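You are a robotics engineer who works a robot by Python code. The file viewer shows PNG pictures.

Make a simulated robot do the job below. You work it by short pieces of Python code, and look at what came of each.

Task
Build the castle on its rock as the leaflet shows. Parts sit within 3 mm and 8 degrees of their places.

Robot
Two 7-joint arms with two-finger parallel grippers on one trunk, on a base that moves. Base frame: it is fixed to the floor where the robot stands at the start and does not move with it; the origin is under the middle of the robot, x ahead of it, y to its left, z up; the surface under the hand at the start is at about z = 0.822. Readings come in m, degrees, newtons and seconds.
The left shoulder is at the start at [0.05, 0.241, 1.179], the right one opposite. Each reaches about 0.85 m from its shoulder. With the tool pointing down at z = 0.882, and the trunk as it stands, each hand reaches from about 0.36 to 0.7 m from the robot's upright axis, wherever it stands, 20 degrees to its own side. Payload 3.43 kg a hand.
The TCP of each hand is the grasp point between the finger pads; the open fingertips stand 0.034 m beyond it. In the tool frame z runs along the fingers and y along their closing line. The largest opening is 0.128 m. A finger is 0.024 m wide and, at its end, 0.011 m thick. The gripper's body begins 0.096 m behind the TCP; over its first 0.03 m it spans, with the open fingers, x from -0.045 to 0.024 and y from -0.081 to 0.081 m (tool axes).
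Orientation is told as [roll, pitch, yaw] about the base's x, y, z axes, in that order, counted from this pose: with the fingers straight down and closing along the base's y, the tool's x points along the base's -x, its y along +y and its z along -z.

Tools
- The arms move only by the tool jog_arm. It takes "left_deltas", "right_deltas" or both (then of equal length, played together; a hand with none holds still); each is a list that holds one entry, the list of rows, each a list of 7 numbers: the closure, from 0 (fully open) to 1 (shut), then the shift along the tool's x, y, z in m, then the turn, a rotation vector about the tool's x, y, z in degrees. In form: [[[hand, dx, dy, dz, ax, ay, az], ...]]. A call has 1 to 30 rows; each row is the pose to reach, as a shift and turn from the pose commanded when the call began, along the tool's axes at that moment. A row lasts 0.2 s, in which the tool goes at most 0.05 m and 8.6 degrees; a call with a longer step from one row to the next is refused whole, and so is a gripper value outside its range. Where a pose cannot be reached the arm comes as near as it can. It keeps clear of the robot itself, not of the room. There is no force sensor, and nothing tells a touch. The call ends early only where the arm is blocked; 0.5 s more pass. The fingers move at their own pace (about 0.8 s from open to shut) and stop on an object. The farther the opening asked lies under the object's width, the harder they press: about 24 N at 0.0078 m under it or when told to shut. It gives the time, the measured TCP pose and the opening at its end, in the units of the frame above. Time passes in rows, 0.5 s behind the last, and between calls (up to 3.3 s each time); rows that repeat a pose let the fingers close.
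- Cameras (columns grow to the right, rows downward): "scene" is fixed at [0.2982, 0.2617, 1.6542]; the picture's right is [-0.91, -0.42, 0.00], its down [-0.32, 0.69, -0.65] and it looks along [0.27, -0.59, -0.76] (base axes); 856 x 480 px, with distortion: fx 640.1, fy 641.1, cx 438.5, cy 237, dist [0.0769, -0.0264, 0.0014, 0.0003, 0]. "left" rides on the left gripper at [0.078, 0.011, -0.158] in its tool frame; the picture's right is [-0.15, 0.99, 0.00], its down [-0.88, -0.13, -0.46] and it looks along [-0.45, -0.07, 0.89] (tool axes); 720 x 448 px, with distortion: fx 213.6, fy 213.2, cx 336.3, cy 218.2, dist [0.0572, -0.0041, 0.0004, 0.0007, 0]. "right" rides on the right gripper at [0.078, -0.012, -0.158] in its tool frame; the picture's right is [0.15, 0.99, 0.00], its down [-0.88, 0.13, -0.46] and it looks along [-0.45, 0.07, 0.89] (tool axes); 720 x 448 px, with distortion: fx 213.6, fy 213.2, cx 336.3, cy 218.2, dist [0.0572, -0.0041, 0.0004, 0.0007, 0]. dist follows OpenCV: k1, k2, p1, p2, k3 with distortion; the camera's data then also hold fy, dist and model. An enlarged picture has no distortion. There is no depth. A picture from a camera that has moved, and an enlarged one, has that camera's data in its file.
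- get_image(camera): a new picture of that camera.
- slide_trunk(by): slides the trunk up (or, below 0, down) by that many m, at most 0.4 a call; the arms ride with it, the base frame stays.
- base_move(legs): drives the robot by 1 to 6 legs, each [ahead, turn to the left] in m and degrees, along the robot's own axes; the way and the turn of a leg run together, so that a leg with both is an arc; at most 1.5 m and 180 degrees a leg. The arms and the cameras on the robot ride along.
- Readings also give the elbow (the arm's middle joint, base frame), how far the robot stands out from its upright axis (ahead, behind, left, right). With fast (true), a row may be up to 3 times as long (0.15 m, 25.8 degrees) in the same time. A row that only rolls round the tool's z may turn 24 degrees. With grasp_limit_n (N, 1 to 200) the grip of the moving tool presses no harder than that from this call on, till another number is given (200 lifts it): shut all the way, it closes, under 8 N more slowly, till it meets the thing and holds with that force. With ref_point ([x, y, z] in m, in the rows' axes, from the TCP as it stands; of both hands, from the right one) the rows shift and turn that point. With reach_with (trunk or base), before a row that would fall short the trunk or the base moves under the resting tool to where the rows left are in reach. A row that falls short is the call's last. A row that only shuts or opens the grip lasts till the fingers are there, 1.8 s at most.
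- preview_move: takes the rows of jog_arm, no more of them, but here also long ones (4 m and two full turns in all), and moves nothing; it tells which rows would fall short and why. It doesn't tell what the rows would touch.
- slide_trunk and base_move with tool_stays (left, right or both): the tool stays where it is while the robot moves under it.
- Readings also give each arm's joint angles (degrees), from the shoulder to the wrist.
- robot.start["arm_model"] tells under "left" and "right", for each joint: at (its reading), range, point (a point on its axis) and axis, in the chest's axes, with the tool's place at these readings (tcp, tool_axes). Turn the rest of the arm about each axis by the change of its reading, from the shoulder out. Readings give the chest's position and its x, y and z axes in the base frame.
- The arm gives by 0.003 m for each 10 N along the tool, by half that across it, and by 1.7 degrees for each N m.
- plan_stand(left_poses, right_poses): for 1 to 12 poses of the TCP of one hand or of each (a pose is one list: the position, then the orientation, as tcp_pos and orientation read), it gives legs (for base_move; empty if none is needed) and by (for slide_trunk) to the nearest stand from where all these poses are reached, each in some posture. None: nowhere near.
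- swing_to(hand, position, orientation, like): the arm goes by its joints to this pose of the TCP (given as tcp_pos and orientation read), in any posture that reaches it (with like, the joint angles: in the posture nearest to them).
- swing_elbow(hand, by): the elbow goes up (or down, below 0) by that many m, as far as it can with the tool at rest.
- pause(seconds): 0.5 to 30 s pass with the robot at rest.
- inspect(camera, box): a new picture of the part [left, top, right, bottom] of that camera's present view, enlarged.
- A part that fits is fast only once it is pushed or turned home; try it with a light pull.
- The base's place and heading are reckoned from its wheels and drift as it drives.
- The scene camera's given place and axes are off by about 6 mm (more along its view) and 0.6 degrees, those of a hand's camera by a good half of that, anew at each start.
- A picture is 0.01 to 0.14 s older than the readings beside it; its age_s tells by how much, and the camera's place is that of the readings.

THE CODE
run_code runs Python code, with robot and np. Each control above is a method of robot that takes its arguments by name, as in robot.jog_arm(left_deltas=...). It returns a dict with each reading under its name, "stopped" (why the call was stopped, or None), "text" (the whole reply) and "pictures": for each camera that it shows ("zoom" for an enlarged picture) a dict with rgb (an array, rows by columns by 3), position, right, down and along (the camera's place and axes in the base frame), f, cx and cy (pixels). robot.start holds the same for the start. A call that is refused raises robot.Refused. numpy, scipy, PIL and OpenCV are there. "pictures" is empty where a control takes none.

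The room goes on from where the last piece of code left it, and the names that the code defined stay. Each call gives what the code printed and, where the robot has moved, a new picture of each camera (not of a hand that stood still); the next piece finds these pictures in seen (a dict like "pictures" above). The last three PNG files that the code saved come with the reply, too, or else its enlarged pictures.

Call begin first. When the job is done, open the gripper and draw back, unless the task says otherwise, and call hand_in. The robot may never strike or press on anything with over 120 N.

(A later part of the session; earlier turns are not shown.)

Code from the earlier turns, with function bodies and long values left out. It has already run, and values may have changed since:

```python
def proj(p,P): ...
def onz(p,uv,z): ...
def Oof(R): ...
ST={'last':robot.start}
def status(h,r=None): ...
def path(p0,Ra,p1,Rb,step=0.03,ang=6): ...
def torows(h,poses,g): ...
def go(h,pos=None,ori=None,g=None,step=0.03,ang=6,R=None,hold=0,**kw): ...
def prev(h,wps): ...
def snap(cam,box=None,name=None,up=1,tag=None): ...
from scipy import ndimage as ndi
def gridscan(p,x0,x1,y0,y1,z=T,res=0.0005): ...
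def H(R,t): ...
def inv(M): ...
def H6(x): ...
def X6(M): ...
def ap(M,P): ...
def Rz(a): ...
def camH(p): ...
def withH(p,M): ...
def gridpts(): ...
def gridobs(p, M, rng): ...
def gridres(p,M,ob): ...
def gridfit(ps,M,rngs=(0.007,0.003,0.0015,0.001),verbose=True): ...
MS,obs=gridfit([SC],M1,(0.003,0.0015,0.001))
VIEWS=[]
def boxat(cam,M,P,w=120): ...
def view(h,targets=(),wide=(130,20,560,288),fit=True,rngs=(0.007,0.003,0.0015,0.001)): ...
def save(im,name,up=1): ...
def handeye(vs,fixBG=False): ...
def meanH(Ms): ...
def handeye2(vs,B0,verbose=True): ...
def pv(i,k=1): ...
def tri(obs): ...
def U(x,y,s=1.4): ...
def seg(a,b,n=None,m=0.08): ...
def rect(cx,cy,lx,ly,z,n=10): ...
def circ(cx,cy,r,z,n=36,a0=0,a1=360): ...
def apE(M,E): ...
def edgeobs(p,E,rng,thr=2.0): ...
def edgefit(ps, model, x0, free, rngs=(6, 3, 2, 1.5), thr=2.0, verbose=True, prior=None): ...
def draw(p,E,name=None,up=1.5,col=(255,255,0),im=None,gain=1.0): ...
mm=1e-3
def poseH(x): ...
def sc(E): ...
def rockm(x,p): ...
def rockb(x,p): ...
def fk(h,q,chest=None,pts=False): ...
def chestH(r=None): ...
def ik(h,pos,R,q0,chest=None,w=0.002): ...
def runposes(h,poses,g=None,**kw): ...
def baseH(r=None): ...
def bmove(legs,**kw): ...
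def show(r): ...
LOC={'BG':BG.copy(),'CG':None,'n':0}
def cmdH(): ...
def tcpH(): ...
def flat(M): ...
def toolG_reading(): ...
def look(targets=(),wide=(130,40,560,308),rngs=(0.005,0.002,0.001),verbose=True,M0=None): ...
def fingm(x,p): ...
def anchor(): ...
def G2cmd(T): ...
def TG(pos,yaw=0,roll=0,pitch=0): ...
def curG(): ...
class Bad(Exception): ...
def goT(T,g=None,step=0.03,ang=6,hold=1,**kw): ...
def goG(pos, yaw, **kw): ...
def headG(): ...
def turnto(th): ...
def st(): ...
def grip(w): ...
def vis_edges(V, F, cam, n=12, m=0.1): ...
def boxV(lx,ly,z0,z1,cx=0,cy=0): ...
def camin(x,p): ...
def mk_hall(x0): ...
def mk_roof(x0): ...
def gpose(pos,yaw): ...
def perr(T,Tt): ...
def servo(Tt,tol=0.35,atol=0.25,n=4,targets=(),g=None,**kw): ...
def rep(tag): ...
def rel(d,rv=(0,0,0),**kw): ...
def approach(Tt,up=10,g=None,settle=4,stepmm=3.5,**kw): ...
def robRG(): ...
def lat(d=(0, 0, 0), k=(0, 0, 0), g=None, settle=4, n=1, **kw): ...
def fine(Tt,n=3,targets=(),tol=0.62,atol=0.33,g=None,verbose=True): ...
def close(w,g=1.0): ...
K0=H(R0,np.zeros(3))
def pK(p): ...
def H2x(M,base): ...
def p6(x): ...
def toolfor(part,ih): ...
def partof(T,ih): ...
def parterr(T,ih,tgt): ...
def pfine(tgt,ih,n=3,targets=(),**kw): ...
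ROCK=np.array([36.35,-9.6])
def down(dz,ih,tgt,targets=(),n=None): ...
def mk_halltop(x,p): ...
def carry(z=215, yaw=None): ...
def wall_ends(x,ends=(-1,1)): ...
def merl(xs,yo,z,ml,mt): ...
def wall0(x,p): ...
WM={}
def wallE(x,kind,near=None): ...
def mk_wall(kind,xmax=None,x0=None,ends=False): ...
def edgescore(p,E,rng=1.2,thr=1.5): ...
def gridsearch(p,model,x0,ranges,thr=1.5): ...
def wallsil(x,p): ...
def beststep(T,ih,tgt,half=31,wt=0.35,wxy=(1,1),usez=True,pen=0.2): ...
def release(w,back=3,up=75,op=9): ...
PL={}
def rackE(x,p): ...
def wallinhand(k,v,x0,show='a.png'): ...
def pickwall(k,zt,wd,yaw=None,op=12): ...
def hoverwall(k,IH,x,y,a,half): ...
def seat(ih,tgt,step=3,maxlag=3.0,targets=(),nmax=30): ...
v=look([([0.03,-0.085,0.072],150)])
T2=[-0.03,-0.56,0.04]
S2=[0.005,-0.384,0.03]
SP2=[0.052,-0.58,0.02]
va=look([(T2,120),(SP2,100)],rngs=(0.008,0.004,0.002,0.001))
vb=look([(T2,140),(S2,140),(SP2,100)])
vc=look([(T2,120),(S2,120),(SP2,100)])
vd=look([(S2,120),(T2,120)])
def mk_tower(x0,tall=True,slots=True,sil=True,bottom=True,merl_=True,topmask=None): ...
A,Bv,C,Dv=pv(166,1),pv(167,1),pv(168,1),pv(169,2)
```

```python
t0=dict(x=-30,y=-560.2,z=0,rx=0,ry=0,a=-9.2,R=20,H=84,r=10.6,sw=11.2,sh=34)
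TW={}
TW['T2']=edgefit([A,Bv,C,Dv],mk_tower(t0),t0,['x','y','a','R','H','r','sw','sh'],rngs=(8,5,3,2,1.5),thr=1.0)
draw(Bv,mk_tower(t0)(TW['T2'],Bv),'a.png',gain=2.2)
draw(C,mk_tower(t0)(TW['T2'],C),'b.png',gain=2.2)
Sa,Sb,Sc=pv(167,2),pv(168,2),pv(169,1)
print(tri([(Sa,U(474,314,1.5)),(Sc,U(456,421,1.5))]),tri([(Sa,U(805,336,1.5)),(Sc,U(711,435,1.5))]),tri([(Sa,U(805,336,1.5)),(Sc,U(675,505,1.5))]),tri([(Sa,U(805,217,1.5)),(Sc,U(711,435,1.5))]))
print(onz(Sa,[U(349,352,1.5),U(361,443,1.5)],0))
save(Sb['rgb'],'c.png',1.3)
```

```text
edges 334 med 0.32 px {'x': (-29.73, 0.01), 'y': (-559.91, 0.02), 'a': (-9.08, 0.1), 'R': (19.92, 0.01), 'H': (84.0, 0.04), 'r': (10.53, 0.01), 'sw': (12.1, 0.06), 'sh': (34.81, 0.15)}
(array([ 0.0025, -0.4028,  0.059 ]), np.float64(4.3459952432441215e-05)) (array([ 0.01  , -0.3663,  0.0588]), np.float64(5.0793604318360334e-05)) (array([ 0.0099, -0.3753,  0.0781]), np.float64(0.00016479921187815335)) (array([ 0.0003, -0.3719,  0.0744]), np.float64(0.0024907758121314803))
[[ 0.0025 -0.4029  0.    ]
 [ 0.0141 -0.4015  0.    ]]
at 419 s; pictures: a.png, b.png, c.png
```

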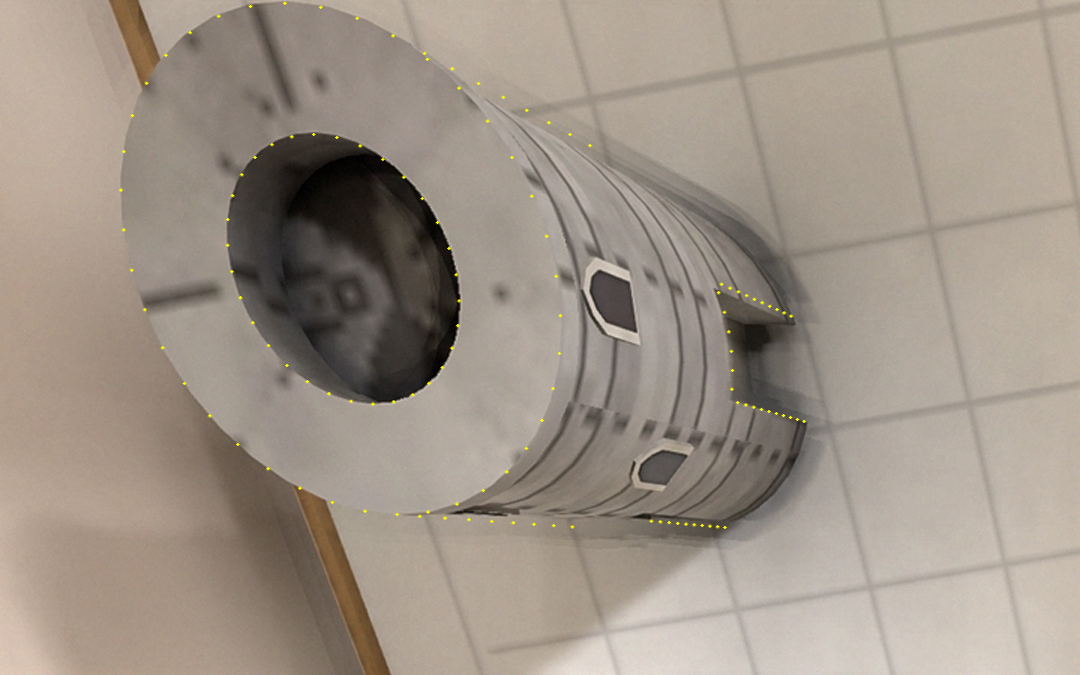

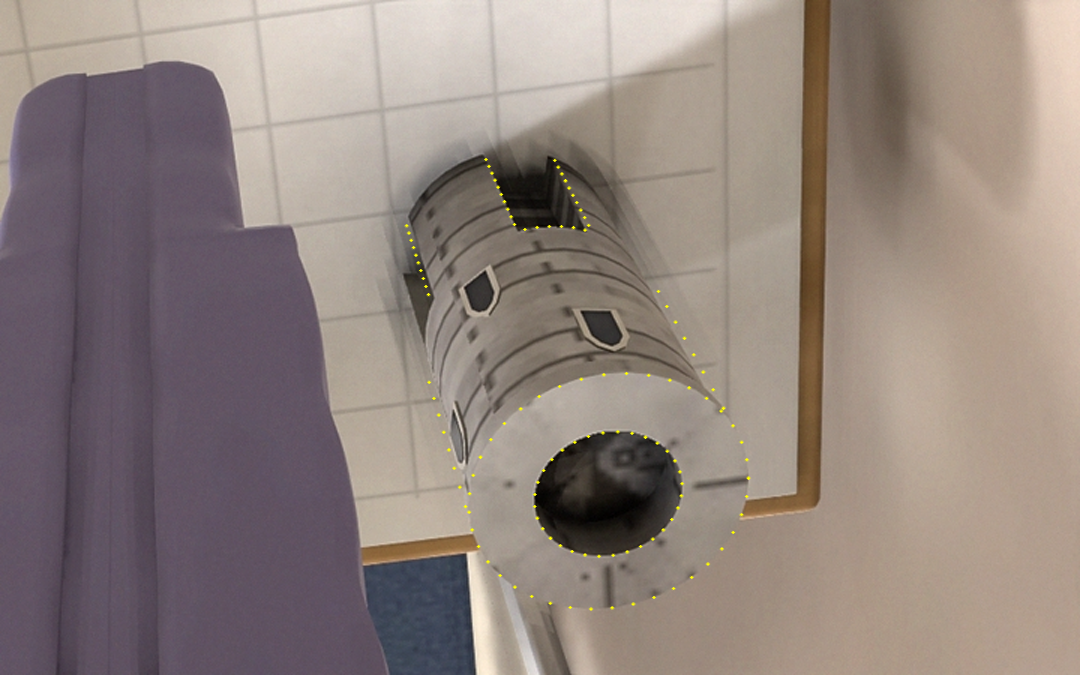

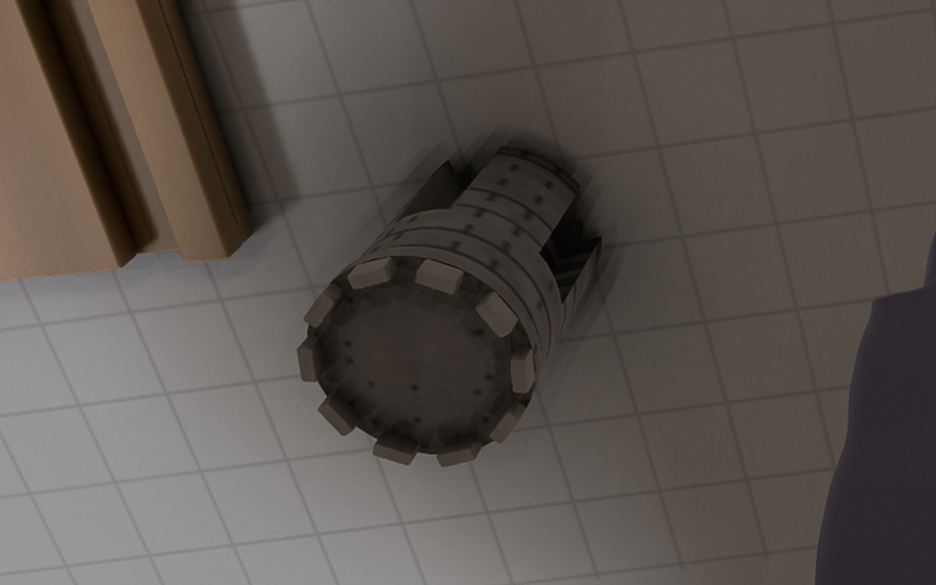

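```python
def mk_tower(x0,tall=True,slots=True,sil=True,top=True):
    def f(x,p):
        R,Hh,Rb=x['R'],x['H'],x['Rb']; c0=camin(x0,p); c=camin(x,p); E=[]
        az0=np.degrees(np.arctan2(c0[1],c0[0])); d0=np.hypot(c0[0],c0[1])
        if top and tall:
            E+=[circ(0,0,R,Hh,40),circ(0,0,x['r'],Hh,32)]
        elif top:
            for i in range(10):
                a=x['m0']+36*i; Mm=H(Rz(a),np.zeros(3)); r1=x['mo']; r0=r1-x['mt']; l=x['ml']/2; z=Hh+x['mh']
                E.append(apE(Mm,np.vstack([seg((r0,-l,z),(r0,l,z),3,0.25),seg((r1,-l,z),(r1,l,z),3,0.25),seg((r0,l,z),(r1,l,z),1,0.5),seg((r0,-l,z),(r1,-l,z),1,0.5)])))
        if d0>x0['R']*1.3:
            half0=np.degrees(np.arccos(x0['R']/d0))
            if sil and tall:
                az=np.arctan2(c[1],c[0]); hf=np.arccos(Rb/np.hypot(c[0],c[1]))
                for s in(1,-1):
                    a=az+s*hf; E.append(seg((Rb*np.cos(a),Rb*np.sin(a),36),(Rb*np.cos(a),Rb*np.sin(a),Hh-14),8))
            if slots:
                for sa in(0,90):
                    da=(sa-az0+180)%360-180
                    Mm=H(Rz(sa),np.zeros(3)); w=x['sw']/2; xr=np.sqrt(Rb*Rb-w*w); aa=np.degrees(np.arcsin(w/Rb))
                    for s in(1,-1):
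                        if abs(da+s*17)<half0-8: E.append(apE(Mm,seg((xr,s*w,4),(xr,s*w,x['sh']),10)))
                    if abs(da)<half0-20: E.append(circ(0,0,Rb,x['sh'],6,sa-aa*0.8,sa+aa*0.8))
        return apE(poseH(x),sc(np.vstack(E)))
    return f
t0=dict(TW['T2'],Rb=19,sw=11.4,sh=34)
TW['T2']=edgefit([A,Bv,C,Dv],mk_tower(t0),t0,['x','y','a','R','Rb','H','r','sw','sh'],rngs=(5,3,2,1.5),thr=1.0)
draw(Bv,mk_tower(t0)(TW['T2'],Bv),'a.png',gain=2.2)
s0=dict(TW['T2'],x=6.25,y=-384.55,a=-83.3,H=54,mh=5,mo=20,mt=2.8,ml=7,m0=-18.2)
TW['S2']=edgefit([Sa,Sb,Sc],mk_tower(s0,False),s0,['x','y','a','mh','mo','mt','ml','m0','sw','sh'],rngs=(6,4,3,2,1.5),thr=1.0)
draw(Sa,mk_tower(s0,False)(TW['S2'],Sa),'b.png',gain=2.2);draw(Sb,mk_tower(s0,False)(TW['S2'],Sb),'c.png',gain=2.2)
```

```text
edges 407 med 0.21 px {'x': (-29.73, 0.01), 'y': (-559.88, 0.02), 'a': (-9.53, 0.07), 'R': (19.93, 0.01), 'Rb': (18.97, 0.02), 'H': (84.04, 0.03), 'r': (10.53, 0.01), 'sw': (11.36, 0.04), 'sh': (33.02, 0.1)}
edges 318 med 0.33 px {'x': (6.3, 0.02), 'y': (-384.89, 0.02), 'a': (-83.88, 0.09), 'mh': (7.0, 0.04), 'mo': (19.63, 0.02), 'mt': (2.55, 0.03), 'ml': (6.77, 0.05), 'm0': (-17.83, 0.12), 'sw': (11.32, 0.05), 'sh': (33.09, 0.19)}
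at 419 s; pictures: a.png, b.png, c.png
```

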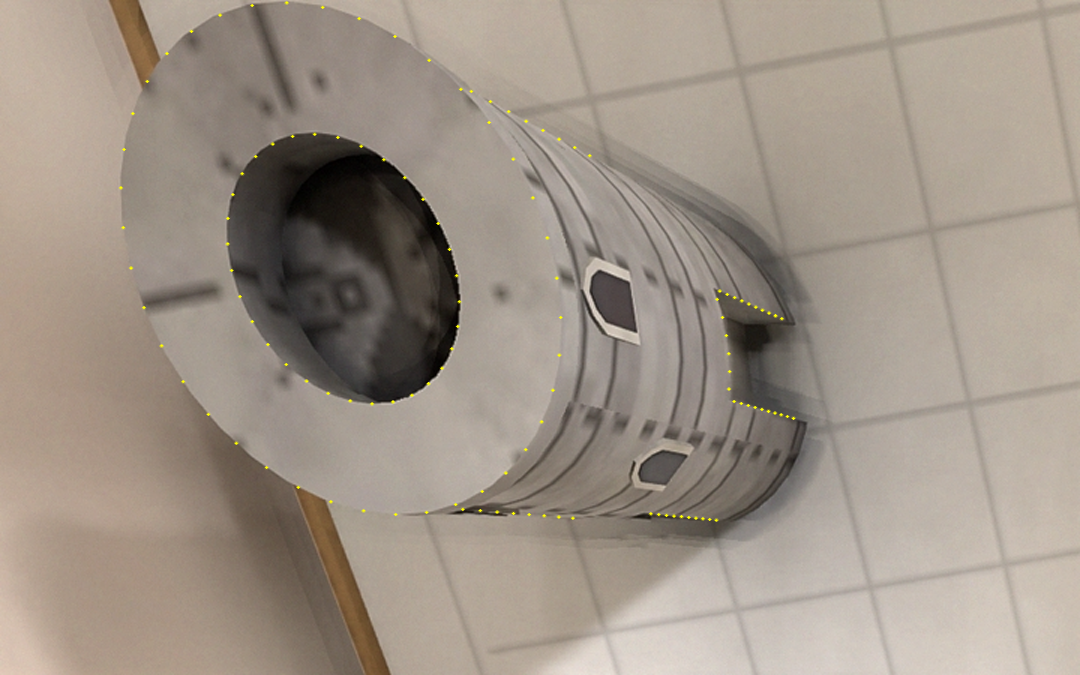

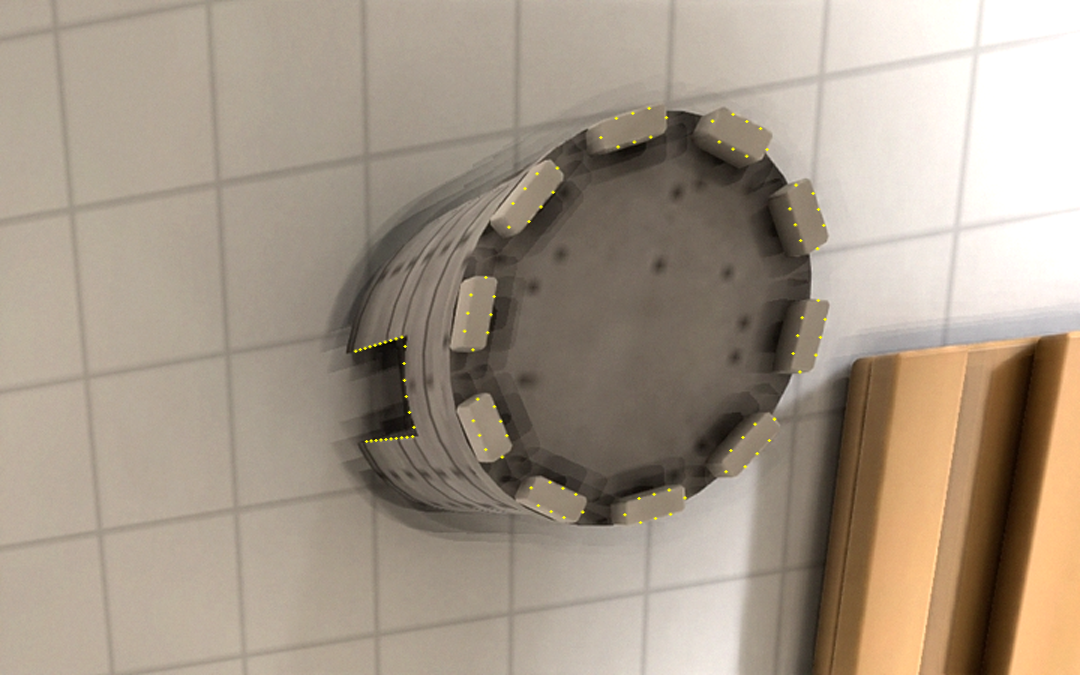

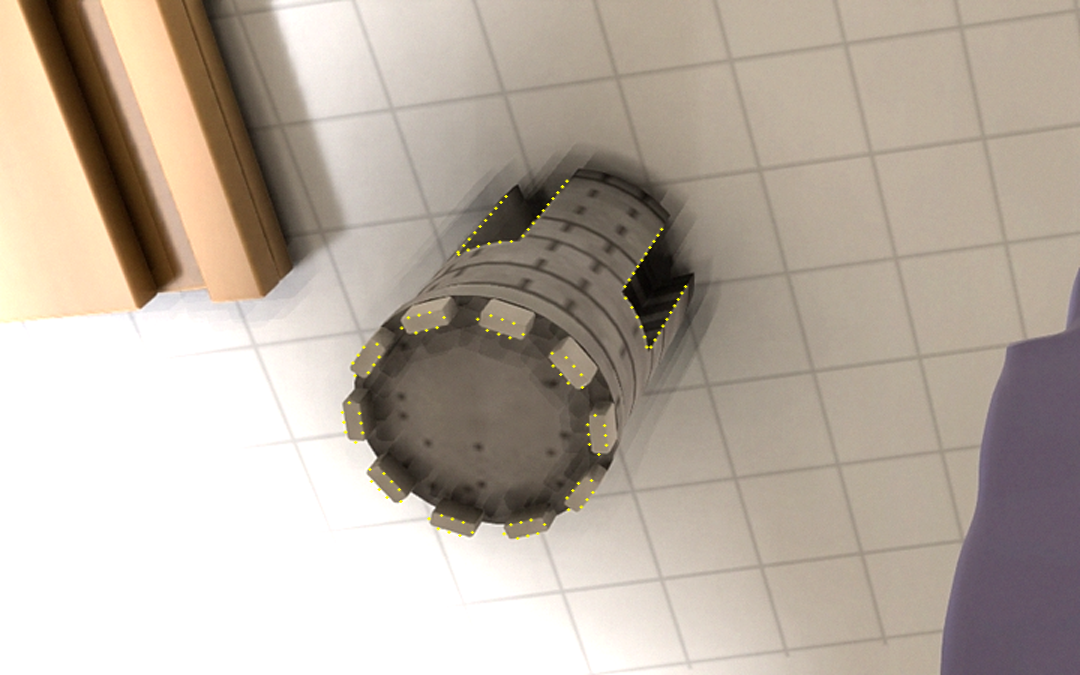

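```python
def picktower(k,yaw,zt,tall,zapp,op=14,box=130):
    w=TW[k]
    goG([w['x'],w['y'],zapp],yaw,g=grip(40+op),step=0.015,hold=5)
    P=[w['x']*mm,w['y']*mm,w['H']*mm*0.6]
    v=look([(P,box)]); st()
    w2=edgefit([pv(v['id'])],mk_tower(w,tall),w,['x','y','a'],rngs=(4,2,1.5),thr=1.0)
    assert abs(w2['x']-w['x'])<1 and abs(w2['y']-w['y'])<1
    Tt=gpose([w['x'],w['y'],zt],yaw); goT(Tt,step=0.006,hold=5)
    v=fine(Tt,n=3)
    close(40)
    v=look([(P,box)])
    w2=edgefit([pv(v['id'])],mk_tower(w,tall,sil=False),w,['x','y','a'],rngs=(8,4,2,1.5),thr=1.0)
    ih0=H2x(K0@inv(v['T'])@poseH(w2),w); print('in hand',p6(ih0))
    towerinhand(v,ih0,tall,None)
    lat((0,0,10),n=5); lat((0,0,30),n=5)
    v=look([(v['ps'][1]['box'])])
    return ih0,towerinhand(v,ih0,tall),v
def towerinhand(v,x0,tall,show='a.png',k=1):
    pk_=pK(v['ps'][k]); md=mk_tower(x0,tall,sil=False)
    edgefit([pk_],md,x0,['x','y','a'],rngs=(4,2,1.5),thr=1.0)
    x=edgefit([pk_],md,x0,['x','y','rx','ry','a'],rngs=(4,2,1.5),thr=1.0)
    if show: draw(pk_,md(x0,pk_),show,gain=2)
    return x
goG([-30,-480,165],-60,g=grip(54)); goG([-30,-520,160],-95,hold=4); v=look()
ih0,ih,v=picktower('T2',-95,92,True,140)
```

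```text
view 170 n 466 r 0.03 prior err [-0.6 -0.1 -0.4] toolG [ -29.22 -519.55  159.67] [ -0.43   0.36 -95.  ]
view 171 n 434 r 0.08 prior err [-0.2  0.7 -0.4] toolG [ -30.13 -559.93  139.91] [  0.23  -0.15 -95.02]
toolG(read) [ -30.  -560.5  140.2] [  0.2   0.  -94.9] w 0.0538 q [94.3, 17.1, -94.3, 75.4, -85.5, 88.0, -161.6] elbG [ 0.07 -0.28  0.38]
edges 109 med 0.14 px {'x': (-29.82, 0.02), 'y': (-559.98, 0.02), 'a': (-9.71, 0.13)}
 fine 172 errG [-0.63 -0.15  0.64] [-0.21 -0.08  0.02]
 fine 173 errG [-0.61 -0.13 -0.38] [-0.22 -0.08  0.02]
width 0.039
view 174 n 377 r 0.05 prior err [ 0.2  1.3 -0.1] toolG [ -31.06 -559.98   91.58] [  0.1   -0.18 -94.99]
edges 93 med 0.25 px {'x': (-30.64, 0.02), 'y': (-560.03, 0.02), 'a': (-11.71, 0.16)}
in hand [ -0.28   0.26 -91.58   0.17   0.12  83.28]
edges 93 med 0.26 px {'x': (-0.28, 0.02), 'y': (0.26, 0.02), 'a': (83.27, 0.16)}
edges 95 med 0.19 px {'x': (-0.22, 0.12), 'y': (1.06, 0.23), 'rx': (0.18, 0.08), 'ry': (-0.44, 0.16), 'a': (85.38, 0.58)}
view 175 n 424 r 0.06 prior err [ 0.5 -1.6  0.3] toolG [ -30.23 -559.47  129.72] [  0.12  -0.18 -94.99]
edges 93 med 0.26 px {'x': (-0.26, 0.02), 'y': (0.26, 0.02), 'a': (83.3, 0.15)}
edges 92 med 0.19 px {'x': (-0.09, 0.13), 'y': (0.89, 0.24), 'rx': (0.09, 0.09), 'ry': (-0.32, 0.16), 'a': (85.02, 0.59)}
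at 436 s; pictures: scene, left, a.png
```

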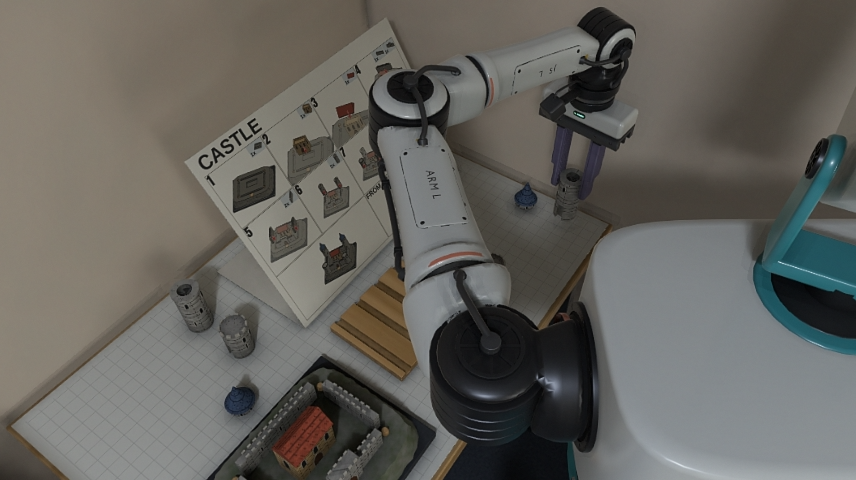

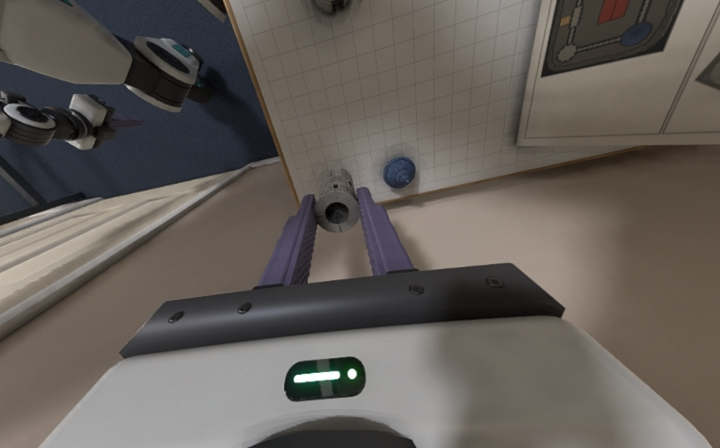

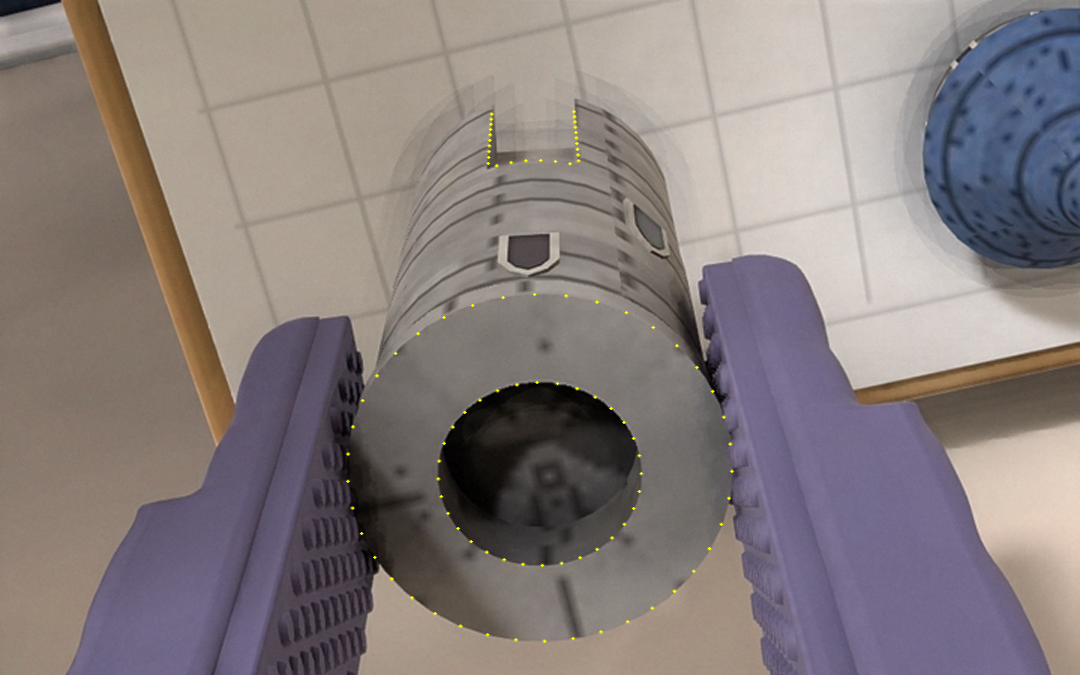

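```python
def polar(p,x,r0=12,r1=18.5,z=None):
    rs=np.arange(r0,r1,0.25); an=np.radians(np.arange(0,360,0.5))
    Rr,An=np.meshgrid(rs,an,indexing='ij')
    P=np.c_[(Rr*np.cos(An)).ravel(),(Rr*np.sin(An)).ravel(),np.full(Rr.size,x['H'] if z is None else z)]*mm
    uv=proj(p,ap(poseH(x),P)); g=np.log(p['rgb'].astype(float).mean(2)+5)
    I=ndi.map_coordinates(g,[uv[:,1],uv[:,0]],order=1).reshape(Rr.shape)
    I=ndi.gaussian_filter(I,(1,1.5),mode=('nearest','wrap'))
    return I-ndi.median_filter(I,(1,41),mode='wrap')
def yawcorr(Iref,I,span=10):
    sh=np.arange(-span*2,span*2+1); c=np.array([(np.roll(Iref,s,1)*I).sum() for s in sh])/np.sqrt((Iref**2).sum()*(I**2).sum())
    j=np.clip(c.argmax(),1,len(c)-2); return (sh[j]+0.5*(c[j-1]-c[j+1])/(c[j-1]-2*c[j]+c[j+1]))*0.5,c[j]
REF_T=polar(Bv,TW['T2'])
for nm,p in (('C',C),('D',Dv),('171',pv(171))): print(nm,yawcorr(REF_T,polar(p,TW['T2'])))
pk_=pK(v['ps'][1])
print('in hand',ih['a']+yawcorr(REF_T,polar(pk_,ih))[0])
def mk_tower2(x0,tall=True):
    base=mk_tower(x0,tall,sil=False)
    def f(x,p):
        c0=camin(x0,p); c=camin(x,p); Rb=x['Rb']; E=[]
        az=np.arctan2(c[1],c[0]); hf=np.arccos(Rb/np.hypot(c[0],c[1]))
        for s in(1,-1):
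            a=az+s*hf; E.append(seg((Rb*np.cos(a),Rb*np.sin(a),35),(Rb*np.cos(a),Rb*np.sin(a),x['H']-(24 if tall else 10)),8))
        az0=np.degrees(np.arctan2(c0[1],c0[0])); h0=np.degrees(np.arccos(19/np.hypot(c0[0],c0[1])))
        an=np.arange(az0-h0+8,az0+h0-8,4.0); k=np.array([min(abs((a-s+180)%360-180) for s in(0,90))>21 for a in an])
        Cc=circ(0,0,Rb,0,len(an),an[0],an[-1])[k]
        return np.vstack([base(x,p),apE(poseH(x),sc(np.vstack(E+[Cc])))])
    return f
x=edgefit([pk_],mk_tower2(ih),ih,['x','y','rx','ry','a'],rngs=(4,2,1.5),thr=1.0)
draw(pk_,mk_tower2(ih)(x,pk_),'a.png',gain=2)
```

```text
C (np.float64(0.4555420426784224), np.float64(0.9821404436394995))
D (np.float64(0.2175622568074947), np.float64(0.988783983145955))
171 (np.float64(0.1589239479552008), np.float64(0.9806331367668671))
in hand 85.57677309384202
edges 131 med 0.20 px {'x': (0.34, 0.07), 'y': (1.24, 0.05), 'rx': (-0.2, 0.05), 'ry': (-0.58, 0.04), 'a': (86.07, 0.19)}
at 436 s; pictures: a.png
```

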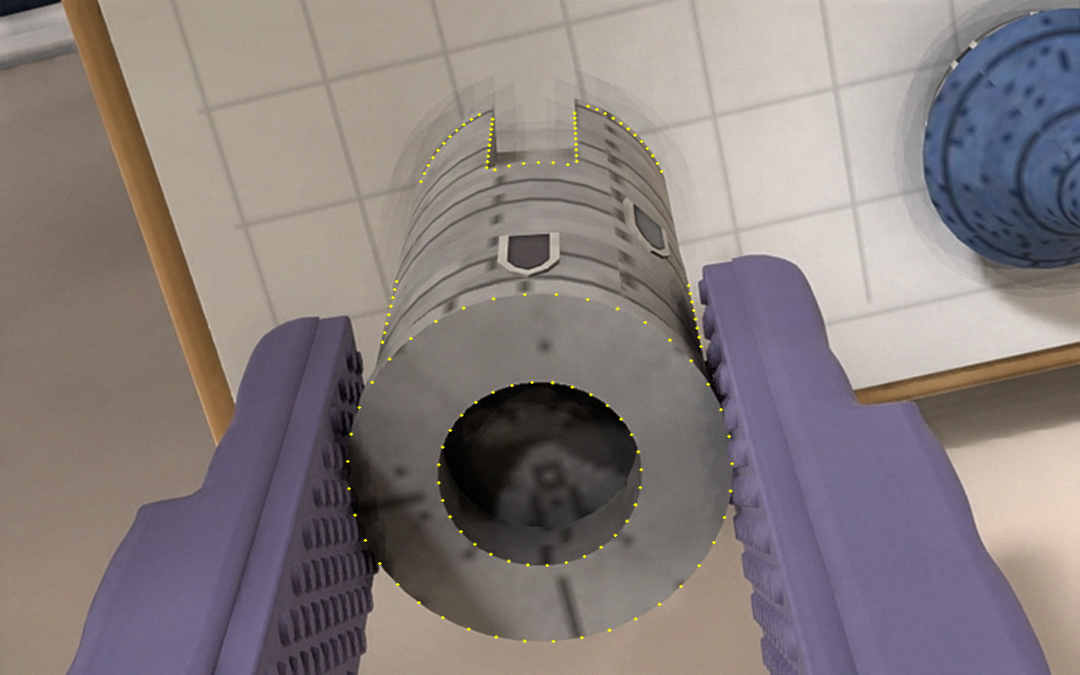

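```python
def towerinhand(v,x0,tall,show='a.png',k=1,ref=None):
    pk_=pK(v['ps'][k]); x=dict(x0)
    if tall:
        x=edgefit([pk_],mk_tower(x,True,sil=False),x,['x','y','rx','ry'],rngs=(5,3,1.5),thr=1.0,verbose=False)
        d,c=yawcorr(REF_T if ref is None else ref,polar(pk_,x)); print('top marks: yaw %.2f (corr %.2f)'%(x['a']+d-0.2,c))
        if c>0.6: x['a']+=d-0.2
        x=edgefit([pk_],mk_tower(x,True,sil=False),x,['x','y','rx','ry'],rngs=(3,2,1.5),thr=1.0)
    else:
        x=edgefit([pk_],mk_tower(x,False,sil=False),x,['x','y','rx','ry','a'],rngs=(5,3,2,1.5),thr=1.0)
    edgefit([pk_],mk_tower2(x,tall),x,['x','y','rx','ry'],rngs=(3,2,1.5),thr=1.0)
    if show: draw(pk_,mk_tower2(x,tall)(x,pk_),show,gain=2)
    return x
IH=towerinhand(v,ih,True,None); BOX=v['ps'][1]['box']
goG([-30,-555,235],-95,step=0.02); goG([-35,-470,240],-60,step=0.02)
carry(240); turnto(2)
tgt=dict(x=ROCK[0]+55,y=ROCK[1]-75,z=125,a=90)
T=toolfor(tgt,IH); yw=Oof(T[:3,:3])[2]; print(yw)
goG(T[:3,3]/mm,yw,step=0.02,hold=5)
v=look([BOX,([0.07,-0.06,0.072],130)],rngs=(0.008,0.004,0.002,0.001)); st()
IH2=towerinhand(v,IH,True,None)
def wallfit(k,ps,free=('x','y','a')):
    return edgefit(ps,mk_wall(k),dict(PL[k],z=32),list(free),rngs=(4,2,1.5),thr=2.0)
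PL['L']=wallfit('L',[pv(v['id'],2)]); PL['B']=wallfit('B',[pv(v['id'],2)])
draw(pv(v['id'],2),np.vstack([mk_wall(k,ends=True)(PL[k],None) for k in 'LB']),'a.png',gain=1.8)
```

```text
top marks: yaw 85.38 (corr 0.97)
edges 93 med 0.18 px {'x': (-0.1, 0.13), 'y': (1.04, 0.05), 'rx': (0.1, 0.09), 'ry': (-0.42, 0.03)}
edges 131 med 0.23 px {'x': (0.38, 0.05), 'y': (1.04, 0.04), 'rx': (-0.23, 0.04), 'ry': (-0.44, 0.03)}
base [0.1444, -0.0439, -8.5] stands out [0.475, 0.28, 0.456, 0.388] stopped None
headG 2.5 baseG [-0.3844 -0.1674] toolG [ 37. -21. 243.] [-0.  0.  2.]
4.621585637811795
view 176 n 769 r 0.06 prior err [-0.9 -3.6 -0.7] toolG [ 91.17 -89.49 215.77] [-0.12 -0.56  4.19]
toolG(read) [ 91.2 -89.5 215.8] [-0.1 -0.5  4.2] w 0.039 q [104.1, 19.1, -92.8, 85.2, -77.3, 92.6, -112.0] elbG [-0.06  0.17  0.43]
top marks: yaw 85.46 (corr 0.96)
edges 94 med 0.19 px {'x': (0.01, 0.13), 'y': (1.08, 0.05), 'rx': (0.03, 0.09), 'ry': (-0.48, 0.04)}
edges 130 med 0.16 px {'x': (-0.34, 0.03), 'y': (1.14, 0.03), 'rx': (0.27, 0.03), 'ry': (-0.5, 0.03)}
edges 114 med 0.10 px {'x': (92.03, 0.02), 'y': (-8.78, 0.02), 'a': (90.05, 0.04)}
edges 66 med 0.21 px {'x': (36.39, 0.03), 'y': (-83.96, 0.03), 'a': (0.13, 0.1)}
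at 445 s; pictures: scene, right, left, a.png
```

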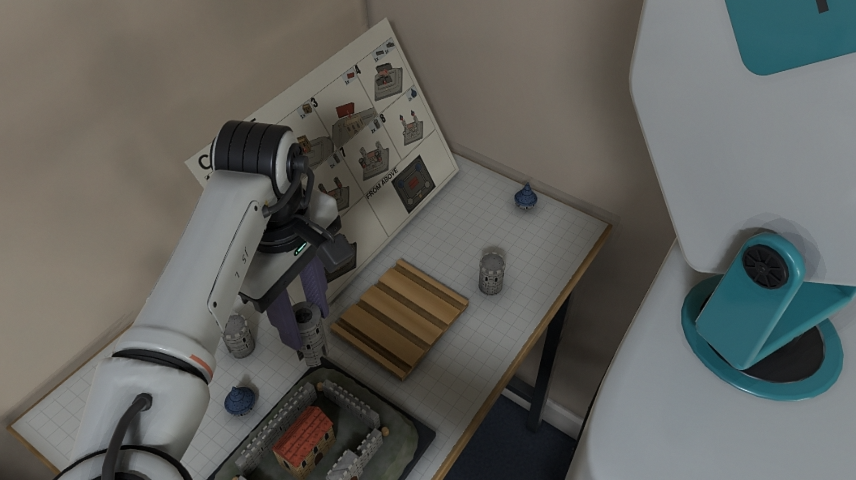

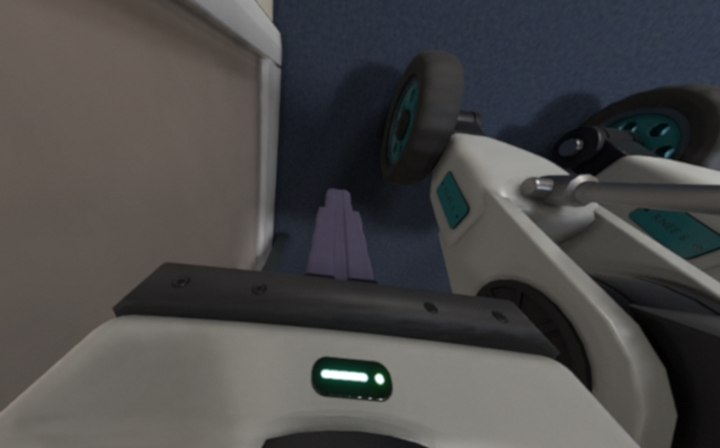

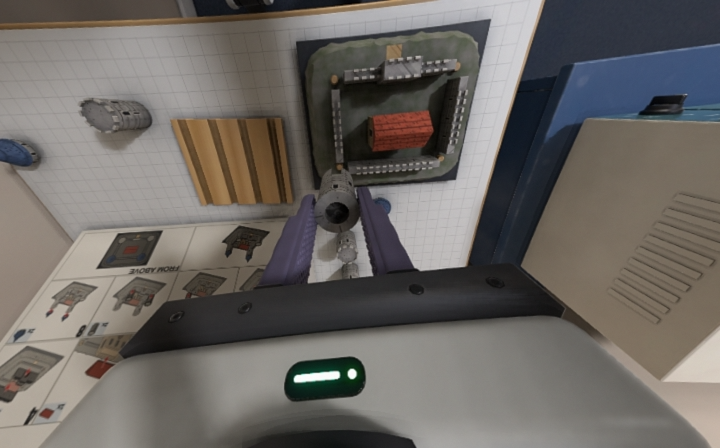

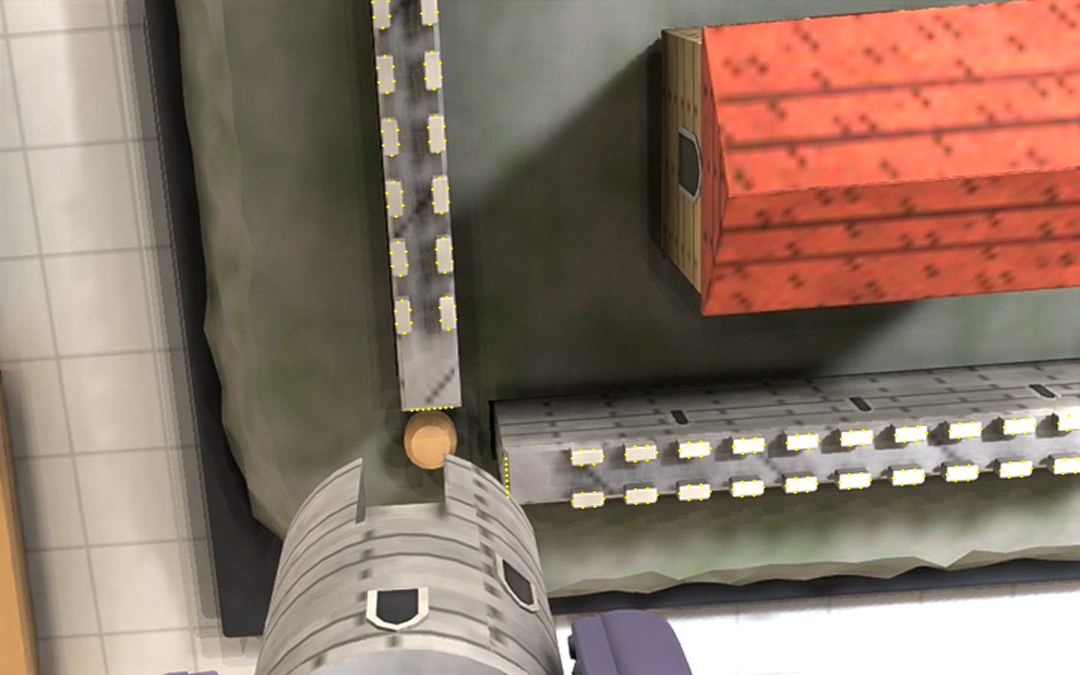

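```python
IH.update(x=-0.12,y=1.08,a=85.42,ry=-0.47,rx=0.11)
def hovertower(IH,x,y,a,tall,BOX,z0=100):
    tgt=dict(x=x,y=y,z=z0,a=a)
    goT(toolfor(tgt,IH),step=0.008,hold=6); v=look()
    tgt['z']=81; goT(toolfor(tgt,IH),step=0.005,hold=6); v=look()
    tgt['z']=74.5; goT(toolfor(tgt,IH),step=0.003,hold=6)
    v=pfine(tgt,IH,n=5,half=15,targets=[BOX])
    towerinhand(v,IH,tall,None)
    Pw=partof(v['T'],IH); p=pv(v['id'])
    im=draw(p,np.vstack([wall0(PL[k],None) for k in PL]),gain=1.7)
    draw(p,mk_tower2(Pw,tall)(Pw,p),'a.png',im=im,col=(255,0,0))
    z=snap('scene',boxat('scene',MS,[x*mm,y*mm,0.075],143),'b.png',1.3)
    tgt['z']=40
    return tgt
tgt=hovertower(IH,91.85,-84.05,90,True,BOX)
```

```text
view 177 n 639 r 0.05 prior err [ 0.   0.1 -0.1] toolG [ 92.37 -82.76 192.58] [-0.66  0.35  4.73]
view 178 n 573 r 0.06 prior err [0.5 0.9 1.9] toolG [ 91.45 -86.01 172.33] [-0.41 -0.09  4.72]
 view 179 part err [-0.15  1.95 -0.22] [ 0.09 -0.03  0.14] step [ 0. -2.  0.] [0. 0. 0.] -> [-0.07 -0.04 -0.22] [ 0.09 -0.03  0.14]
 view 180 part err [ 0.28  0.39 -0.48] [ 0.08 -0.02  0.13] step [0. 0. 0.] [0. 0. 0.] -> [ 0.28  0.39 -0.48] [ 0.08 -0.02  0.13]
top marks: yaw 85.47 (corr 0.96)
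edges 95 med 0.18 px {'x': (-0.15, 0.12), 'y': (1.13, 0.04), 'rx': (0.14, 0.08), 'ry': (-0.5, 0.03)}
edges 134 med 0.20 px {'x': (-0.35, 0.03), 'y': (1.14, 0.02), 'rx': (0.27, 0.03), 'ry': (-0.5, 0.02)}
at 453 s; pictures: scene, left, a.png, b.png
```

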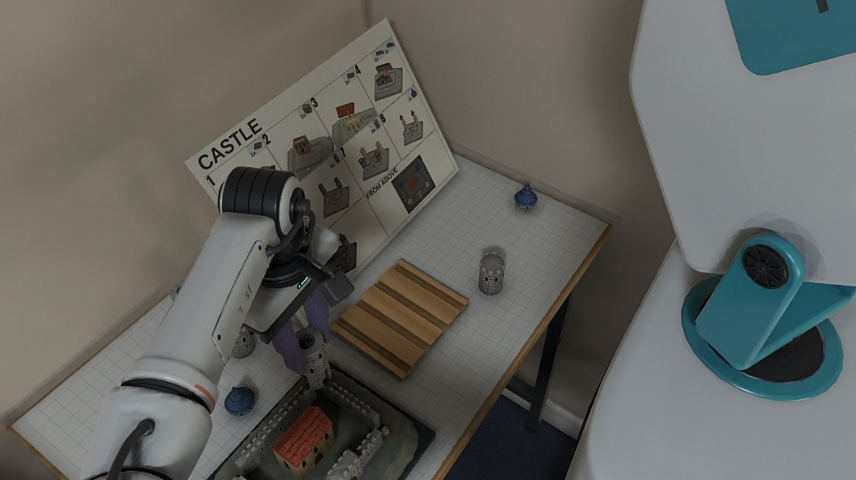

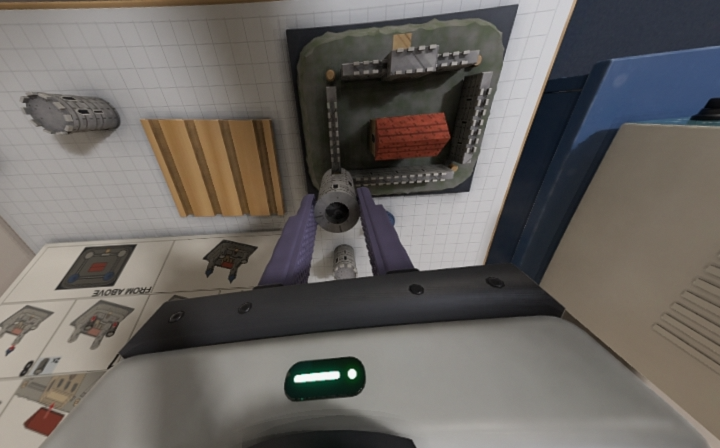

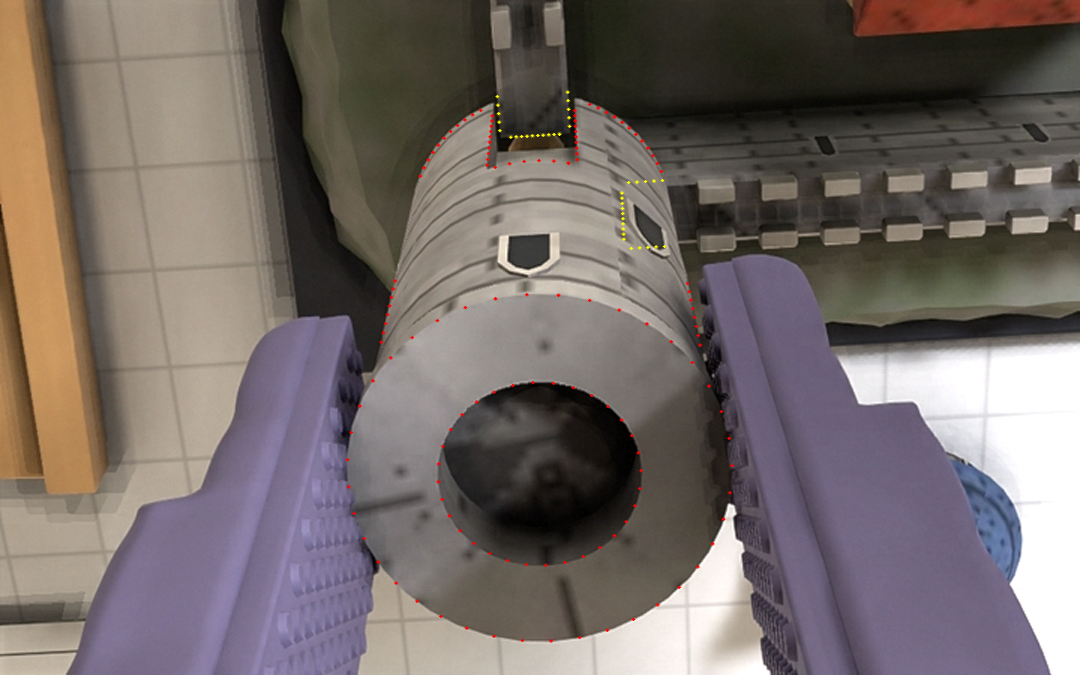

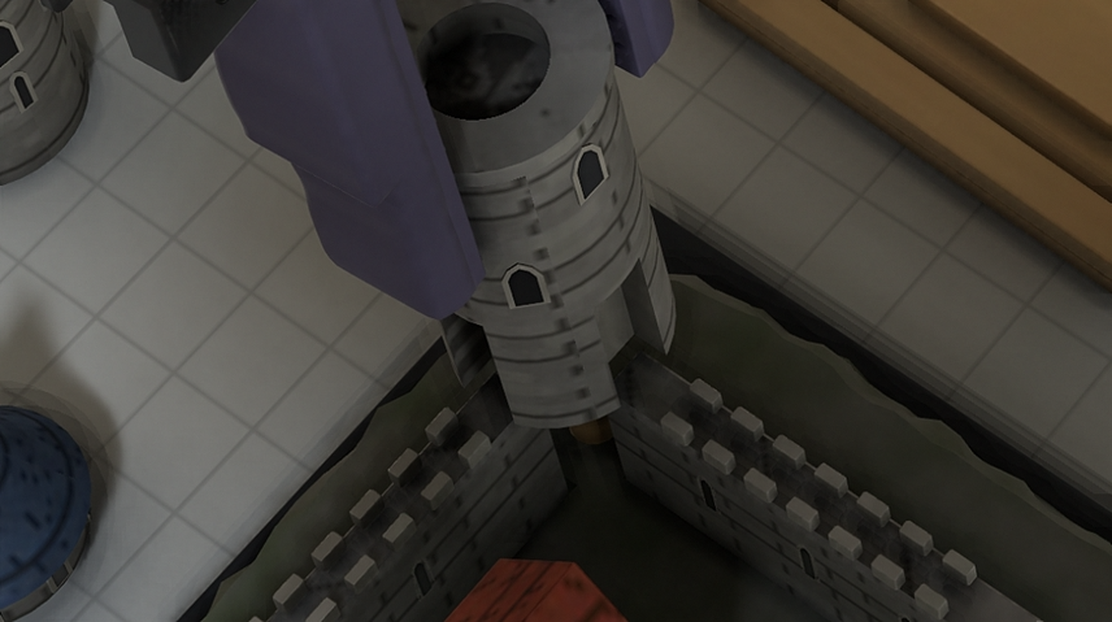

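```python
v=down(4,IH,tgt)
v=down(3,IH,tgt,[BOX])
x=towerinhand(v,IH,True,'a.png')
```

```text
view 181 moved 3.49 of 4 part err [-0.75 -0.29 30.54] [ 0.07 -0.01  0.13] w 0.039
 view 182 moved 3.36 of 3 part err [-0.7  -0.38 27.18] [ 0.09 -0.04  0.13] w 0.039
top marks: yaw 85.46 (corr 0.96)
edges 96 med 0.18 px {'x': (-0.2, 0.09), 'y': (1.14, 0.04), 'rx': (0.17, 0.06), 'ry': (-0.5, 0.03)}
edges 134 med 0.19 px {'x': (-0.34, 0.03), 'y': (1.15, 0.03), 'rx': (0.26, 0.03), 'ry': (-0.5, 0.03)}
at 456 s; pictures: scene, left, a.png
```

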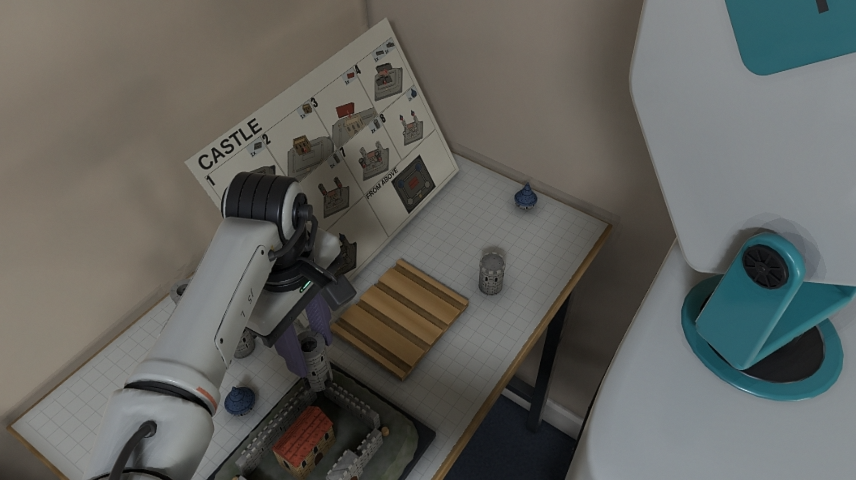

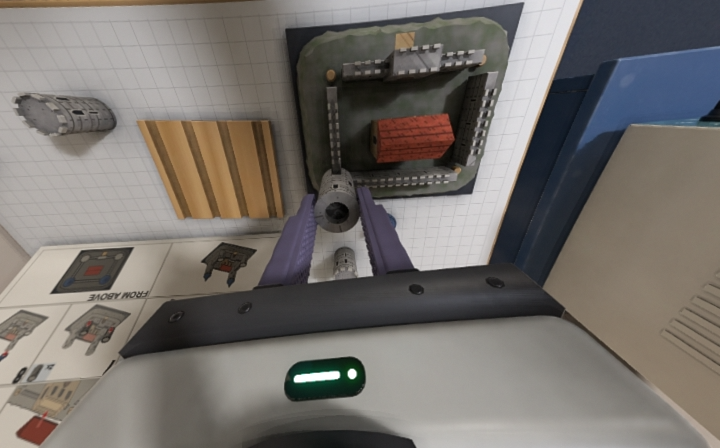

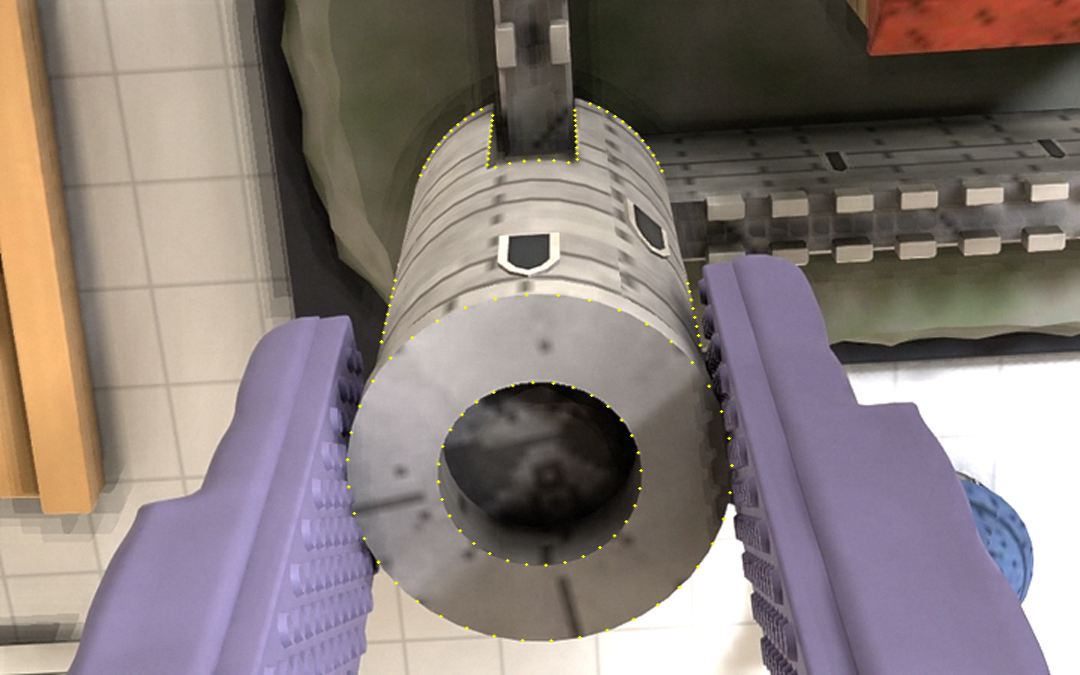

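```python
def slide(ih,tgt,step=4,maxlag=3.2,targets=(),nmax=30,tol=0.75):
    lag=0; v=VIEWS[-1]
    for i in range(nmax):
        z0=LOC['T'][2,3]; e,a=parterr(LOC['T'],ih,tgt)
        dz=step if e[2]>12 else (3 if e[2]>1.0 else 2)
        er=robRG().T@e; d=np.where(np.abs(er[:2])>tol,-np.sign(er[:2]),0) if e[2]>2 else np.zeros(2)
        lat((d[0],d[1],-dz),n=2,settle=5); v=look(verbose=False); e,a=parterr(v['T'],ih,tgt)
        mv=(z0-v['T'][2,3])/mm; lag=max(0,lag*0.9+dz-mv)
        print(' view',v['id'],'d',d,'moved %.2f of %d'%(mv,dz),'err',e.round(2),a.round(2),'w',ST['last']['left_width'])
        if lag>maxlag or (lag>1.9 and e[2]<0.6) or e[2]<-1.5: break
    print('lag %.1f'%lag,'z err %.2f'%e[2])
    return (look(targets,verbose=False) if targets else v),lag,e
tgt.update(x=ROCK[0]+55,y=ROCK[1]-75)
v,lag,e=slide(IH,tgt,targets=[BOX])
x=towerinhand(v,IH,True,'a.png')
z=snap('scene',boxat('scene',MS,[0.091,-0.085,0.06],143),'b.png',1.3)
```

```text
view 183 d [0. 0.] moved 4.36 of 4 err [ 0.54 -0.43 22.82] [ 0.08 -0.01  0.13] w 0.039
 view 184 d [0. 0.] moved 4.33 of 4 err [ 0.79 -0.31 18.49] [ 0.08 -0.01  0.13] w 0.039
 view 185 d [-1.  0.] moved 2.99 of 4 err [-0.46 -0.17 15.5 ] [ 0.07 -0.02  0.13] w 0.039
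 view 186 d [0. 0.] moved 4.47 of 4 err [-0.93  0.65 11.03] [ 0.07 -0.03  0.13] w 0.039
 view 187 d [1. 0.] moved 3.09 of 3 err [-0.06  0.12  7.94] [ 0.07 -0.02  0.14] w 0.039
 view 188 d [0. 0.] moved 2.32 of 3 err [0.02 0.14 5.62] [ 0.07 -0.02  0.13] w 0.039
 view 189 d [0. 0.] moved 3.00 of 3 err [0.24 0.2  2.62] [ 0.07 -0.01  0.13] w 0.039
 view 190 d [0. 0.] moved 2.76 of 3 err [ 1.    0.71 -0.14] [ 0.08 -0.08  0.15] w 0.039
 view 191 d [0. 0.] moved -0.01 of 2 err [ 0.75  0.5  -0.13] [ 0.09 -0.15  0.16] w 0.039
lag 2.9 z err -0.13
top marks: yaw 85.43 (corr 0.97)
edges 93 med 0.21 px {'x': (-0.07, 0.09), 'y': (1.12, 0.04), 'rx': (0.08, 0.07), 'ry': (-0.5, 0.04)}
edges 132 med 0.20 px {'x': (-0.1, 0.03), 'y': (1.13, 0.03), 'rx': (0.11, 0.03), 'ry': (-0.5, 0.03)}
at 469 s; pictures: scene, left, a.png, b.png
```

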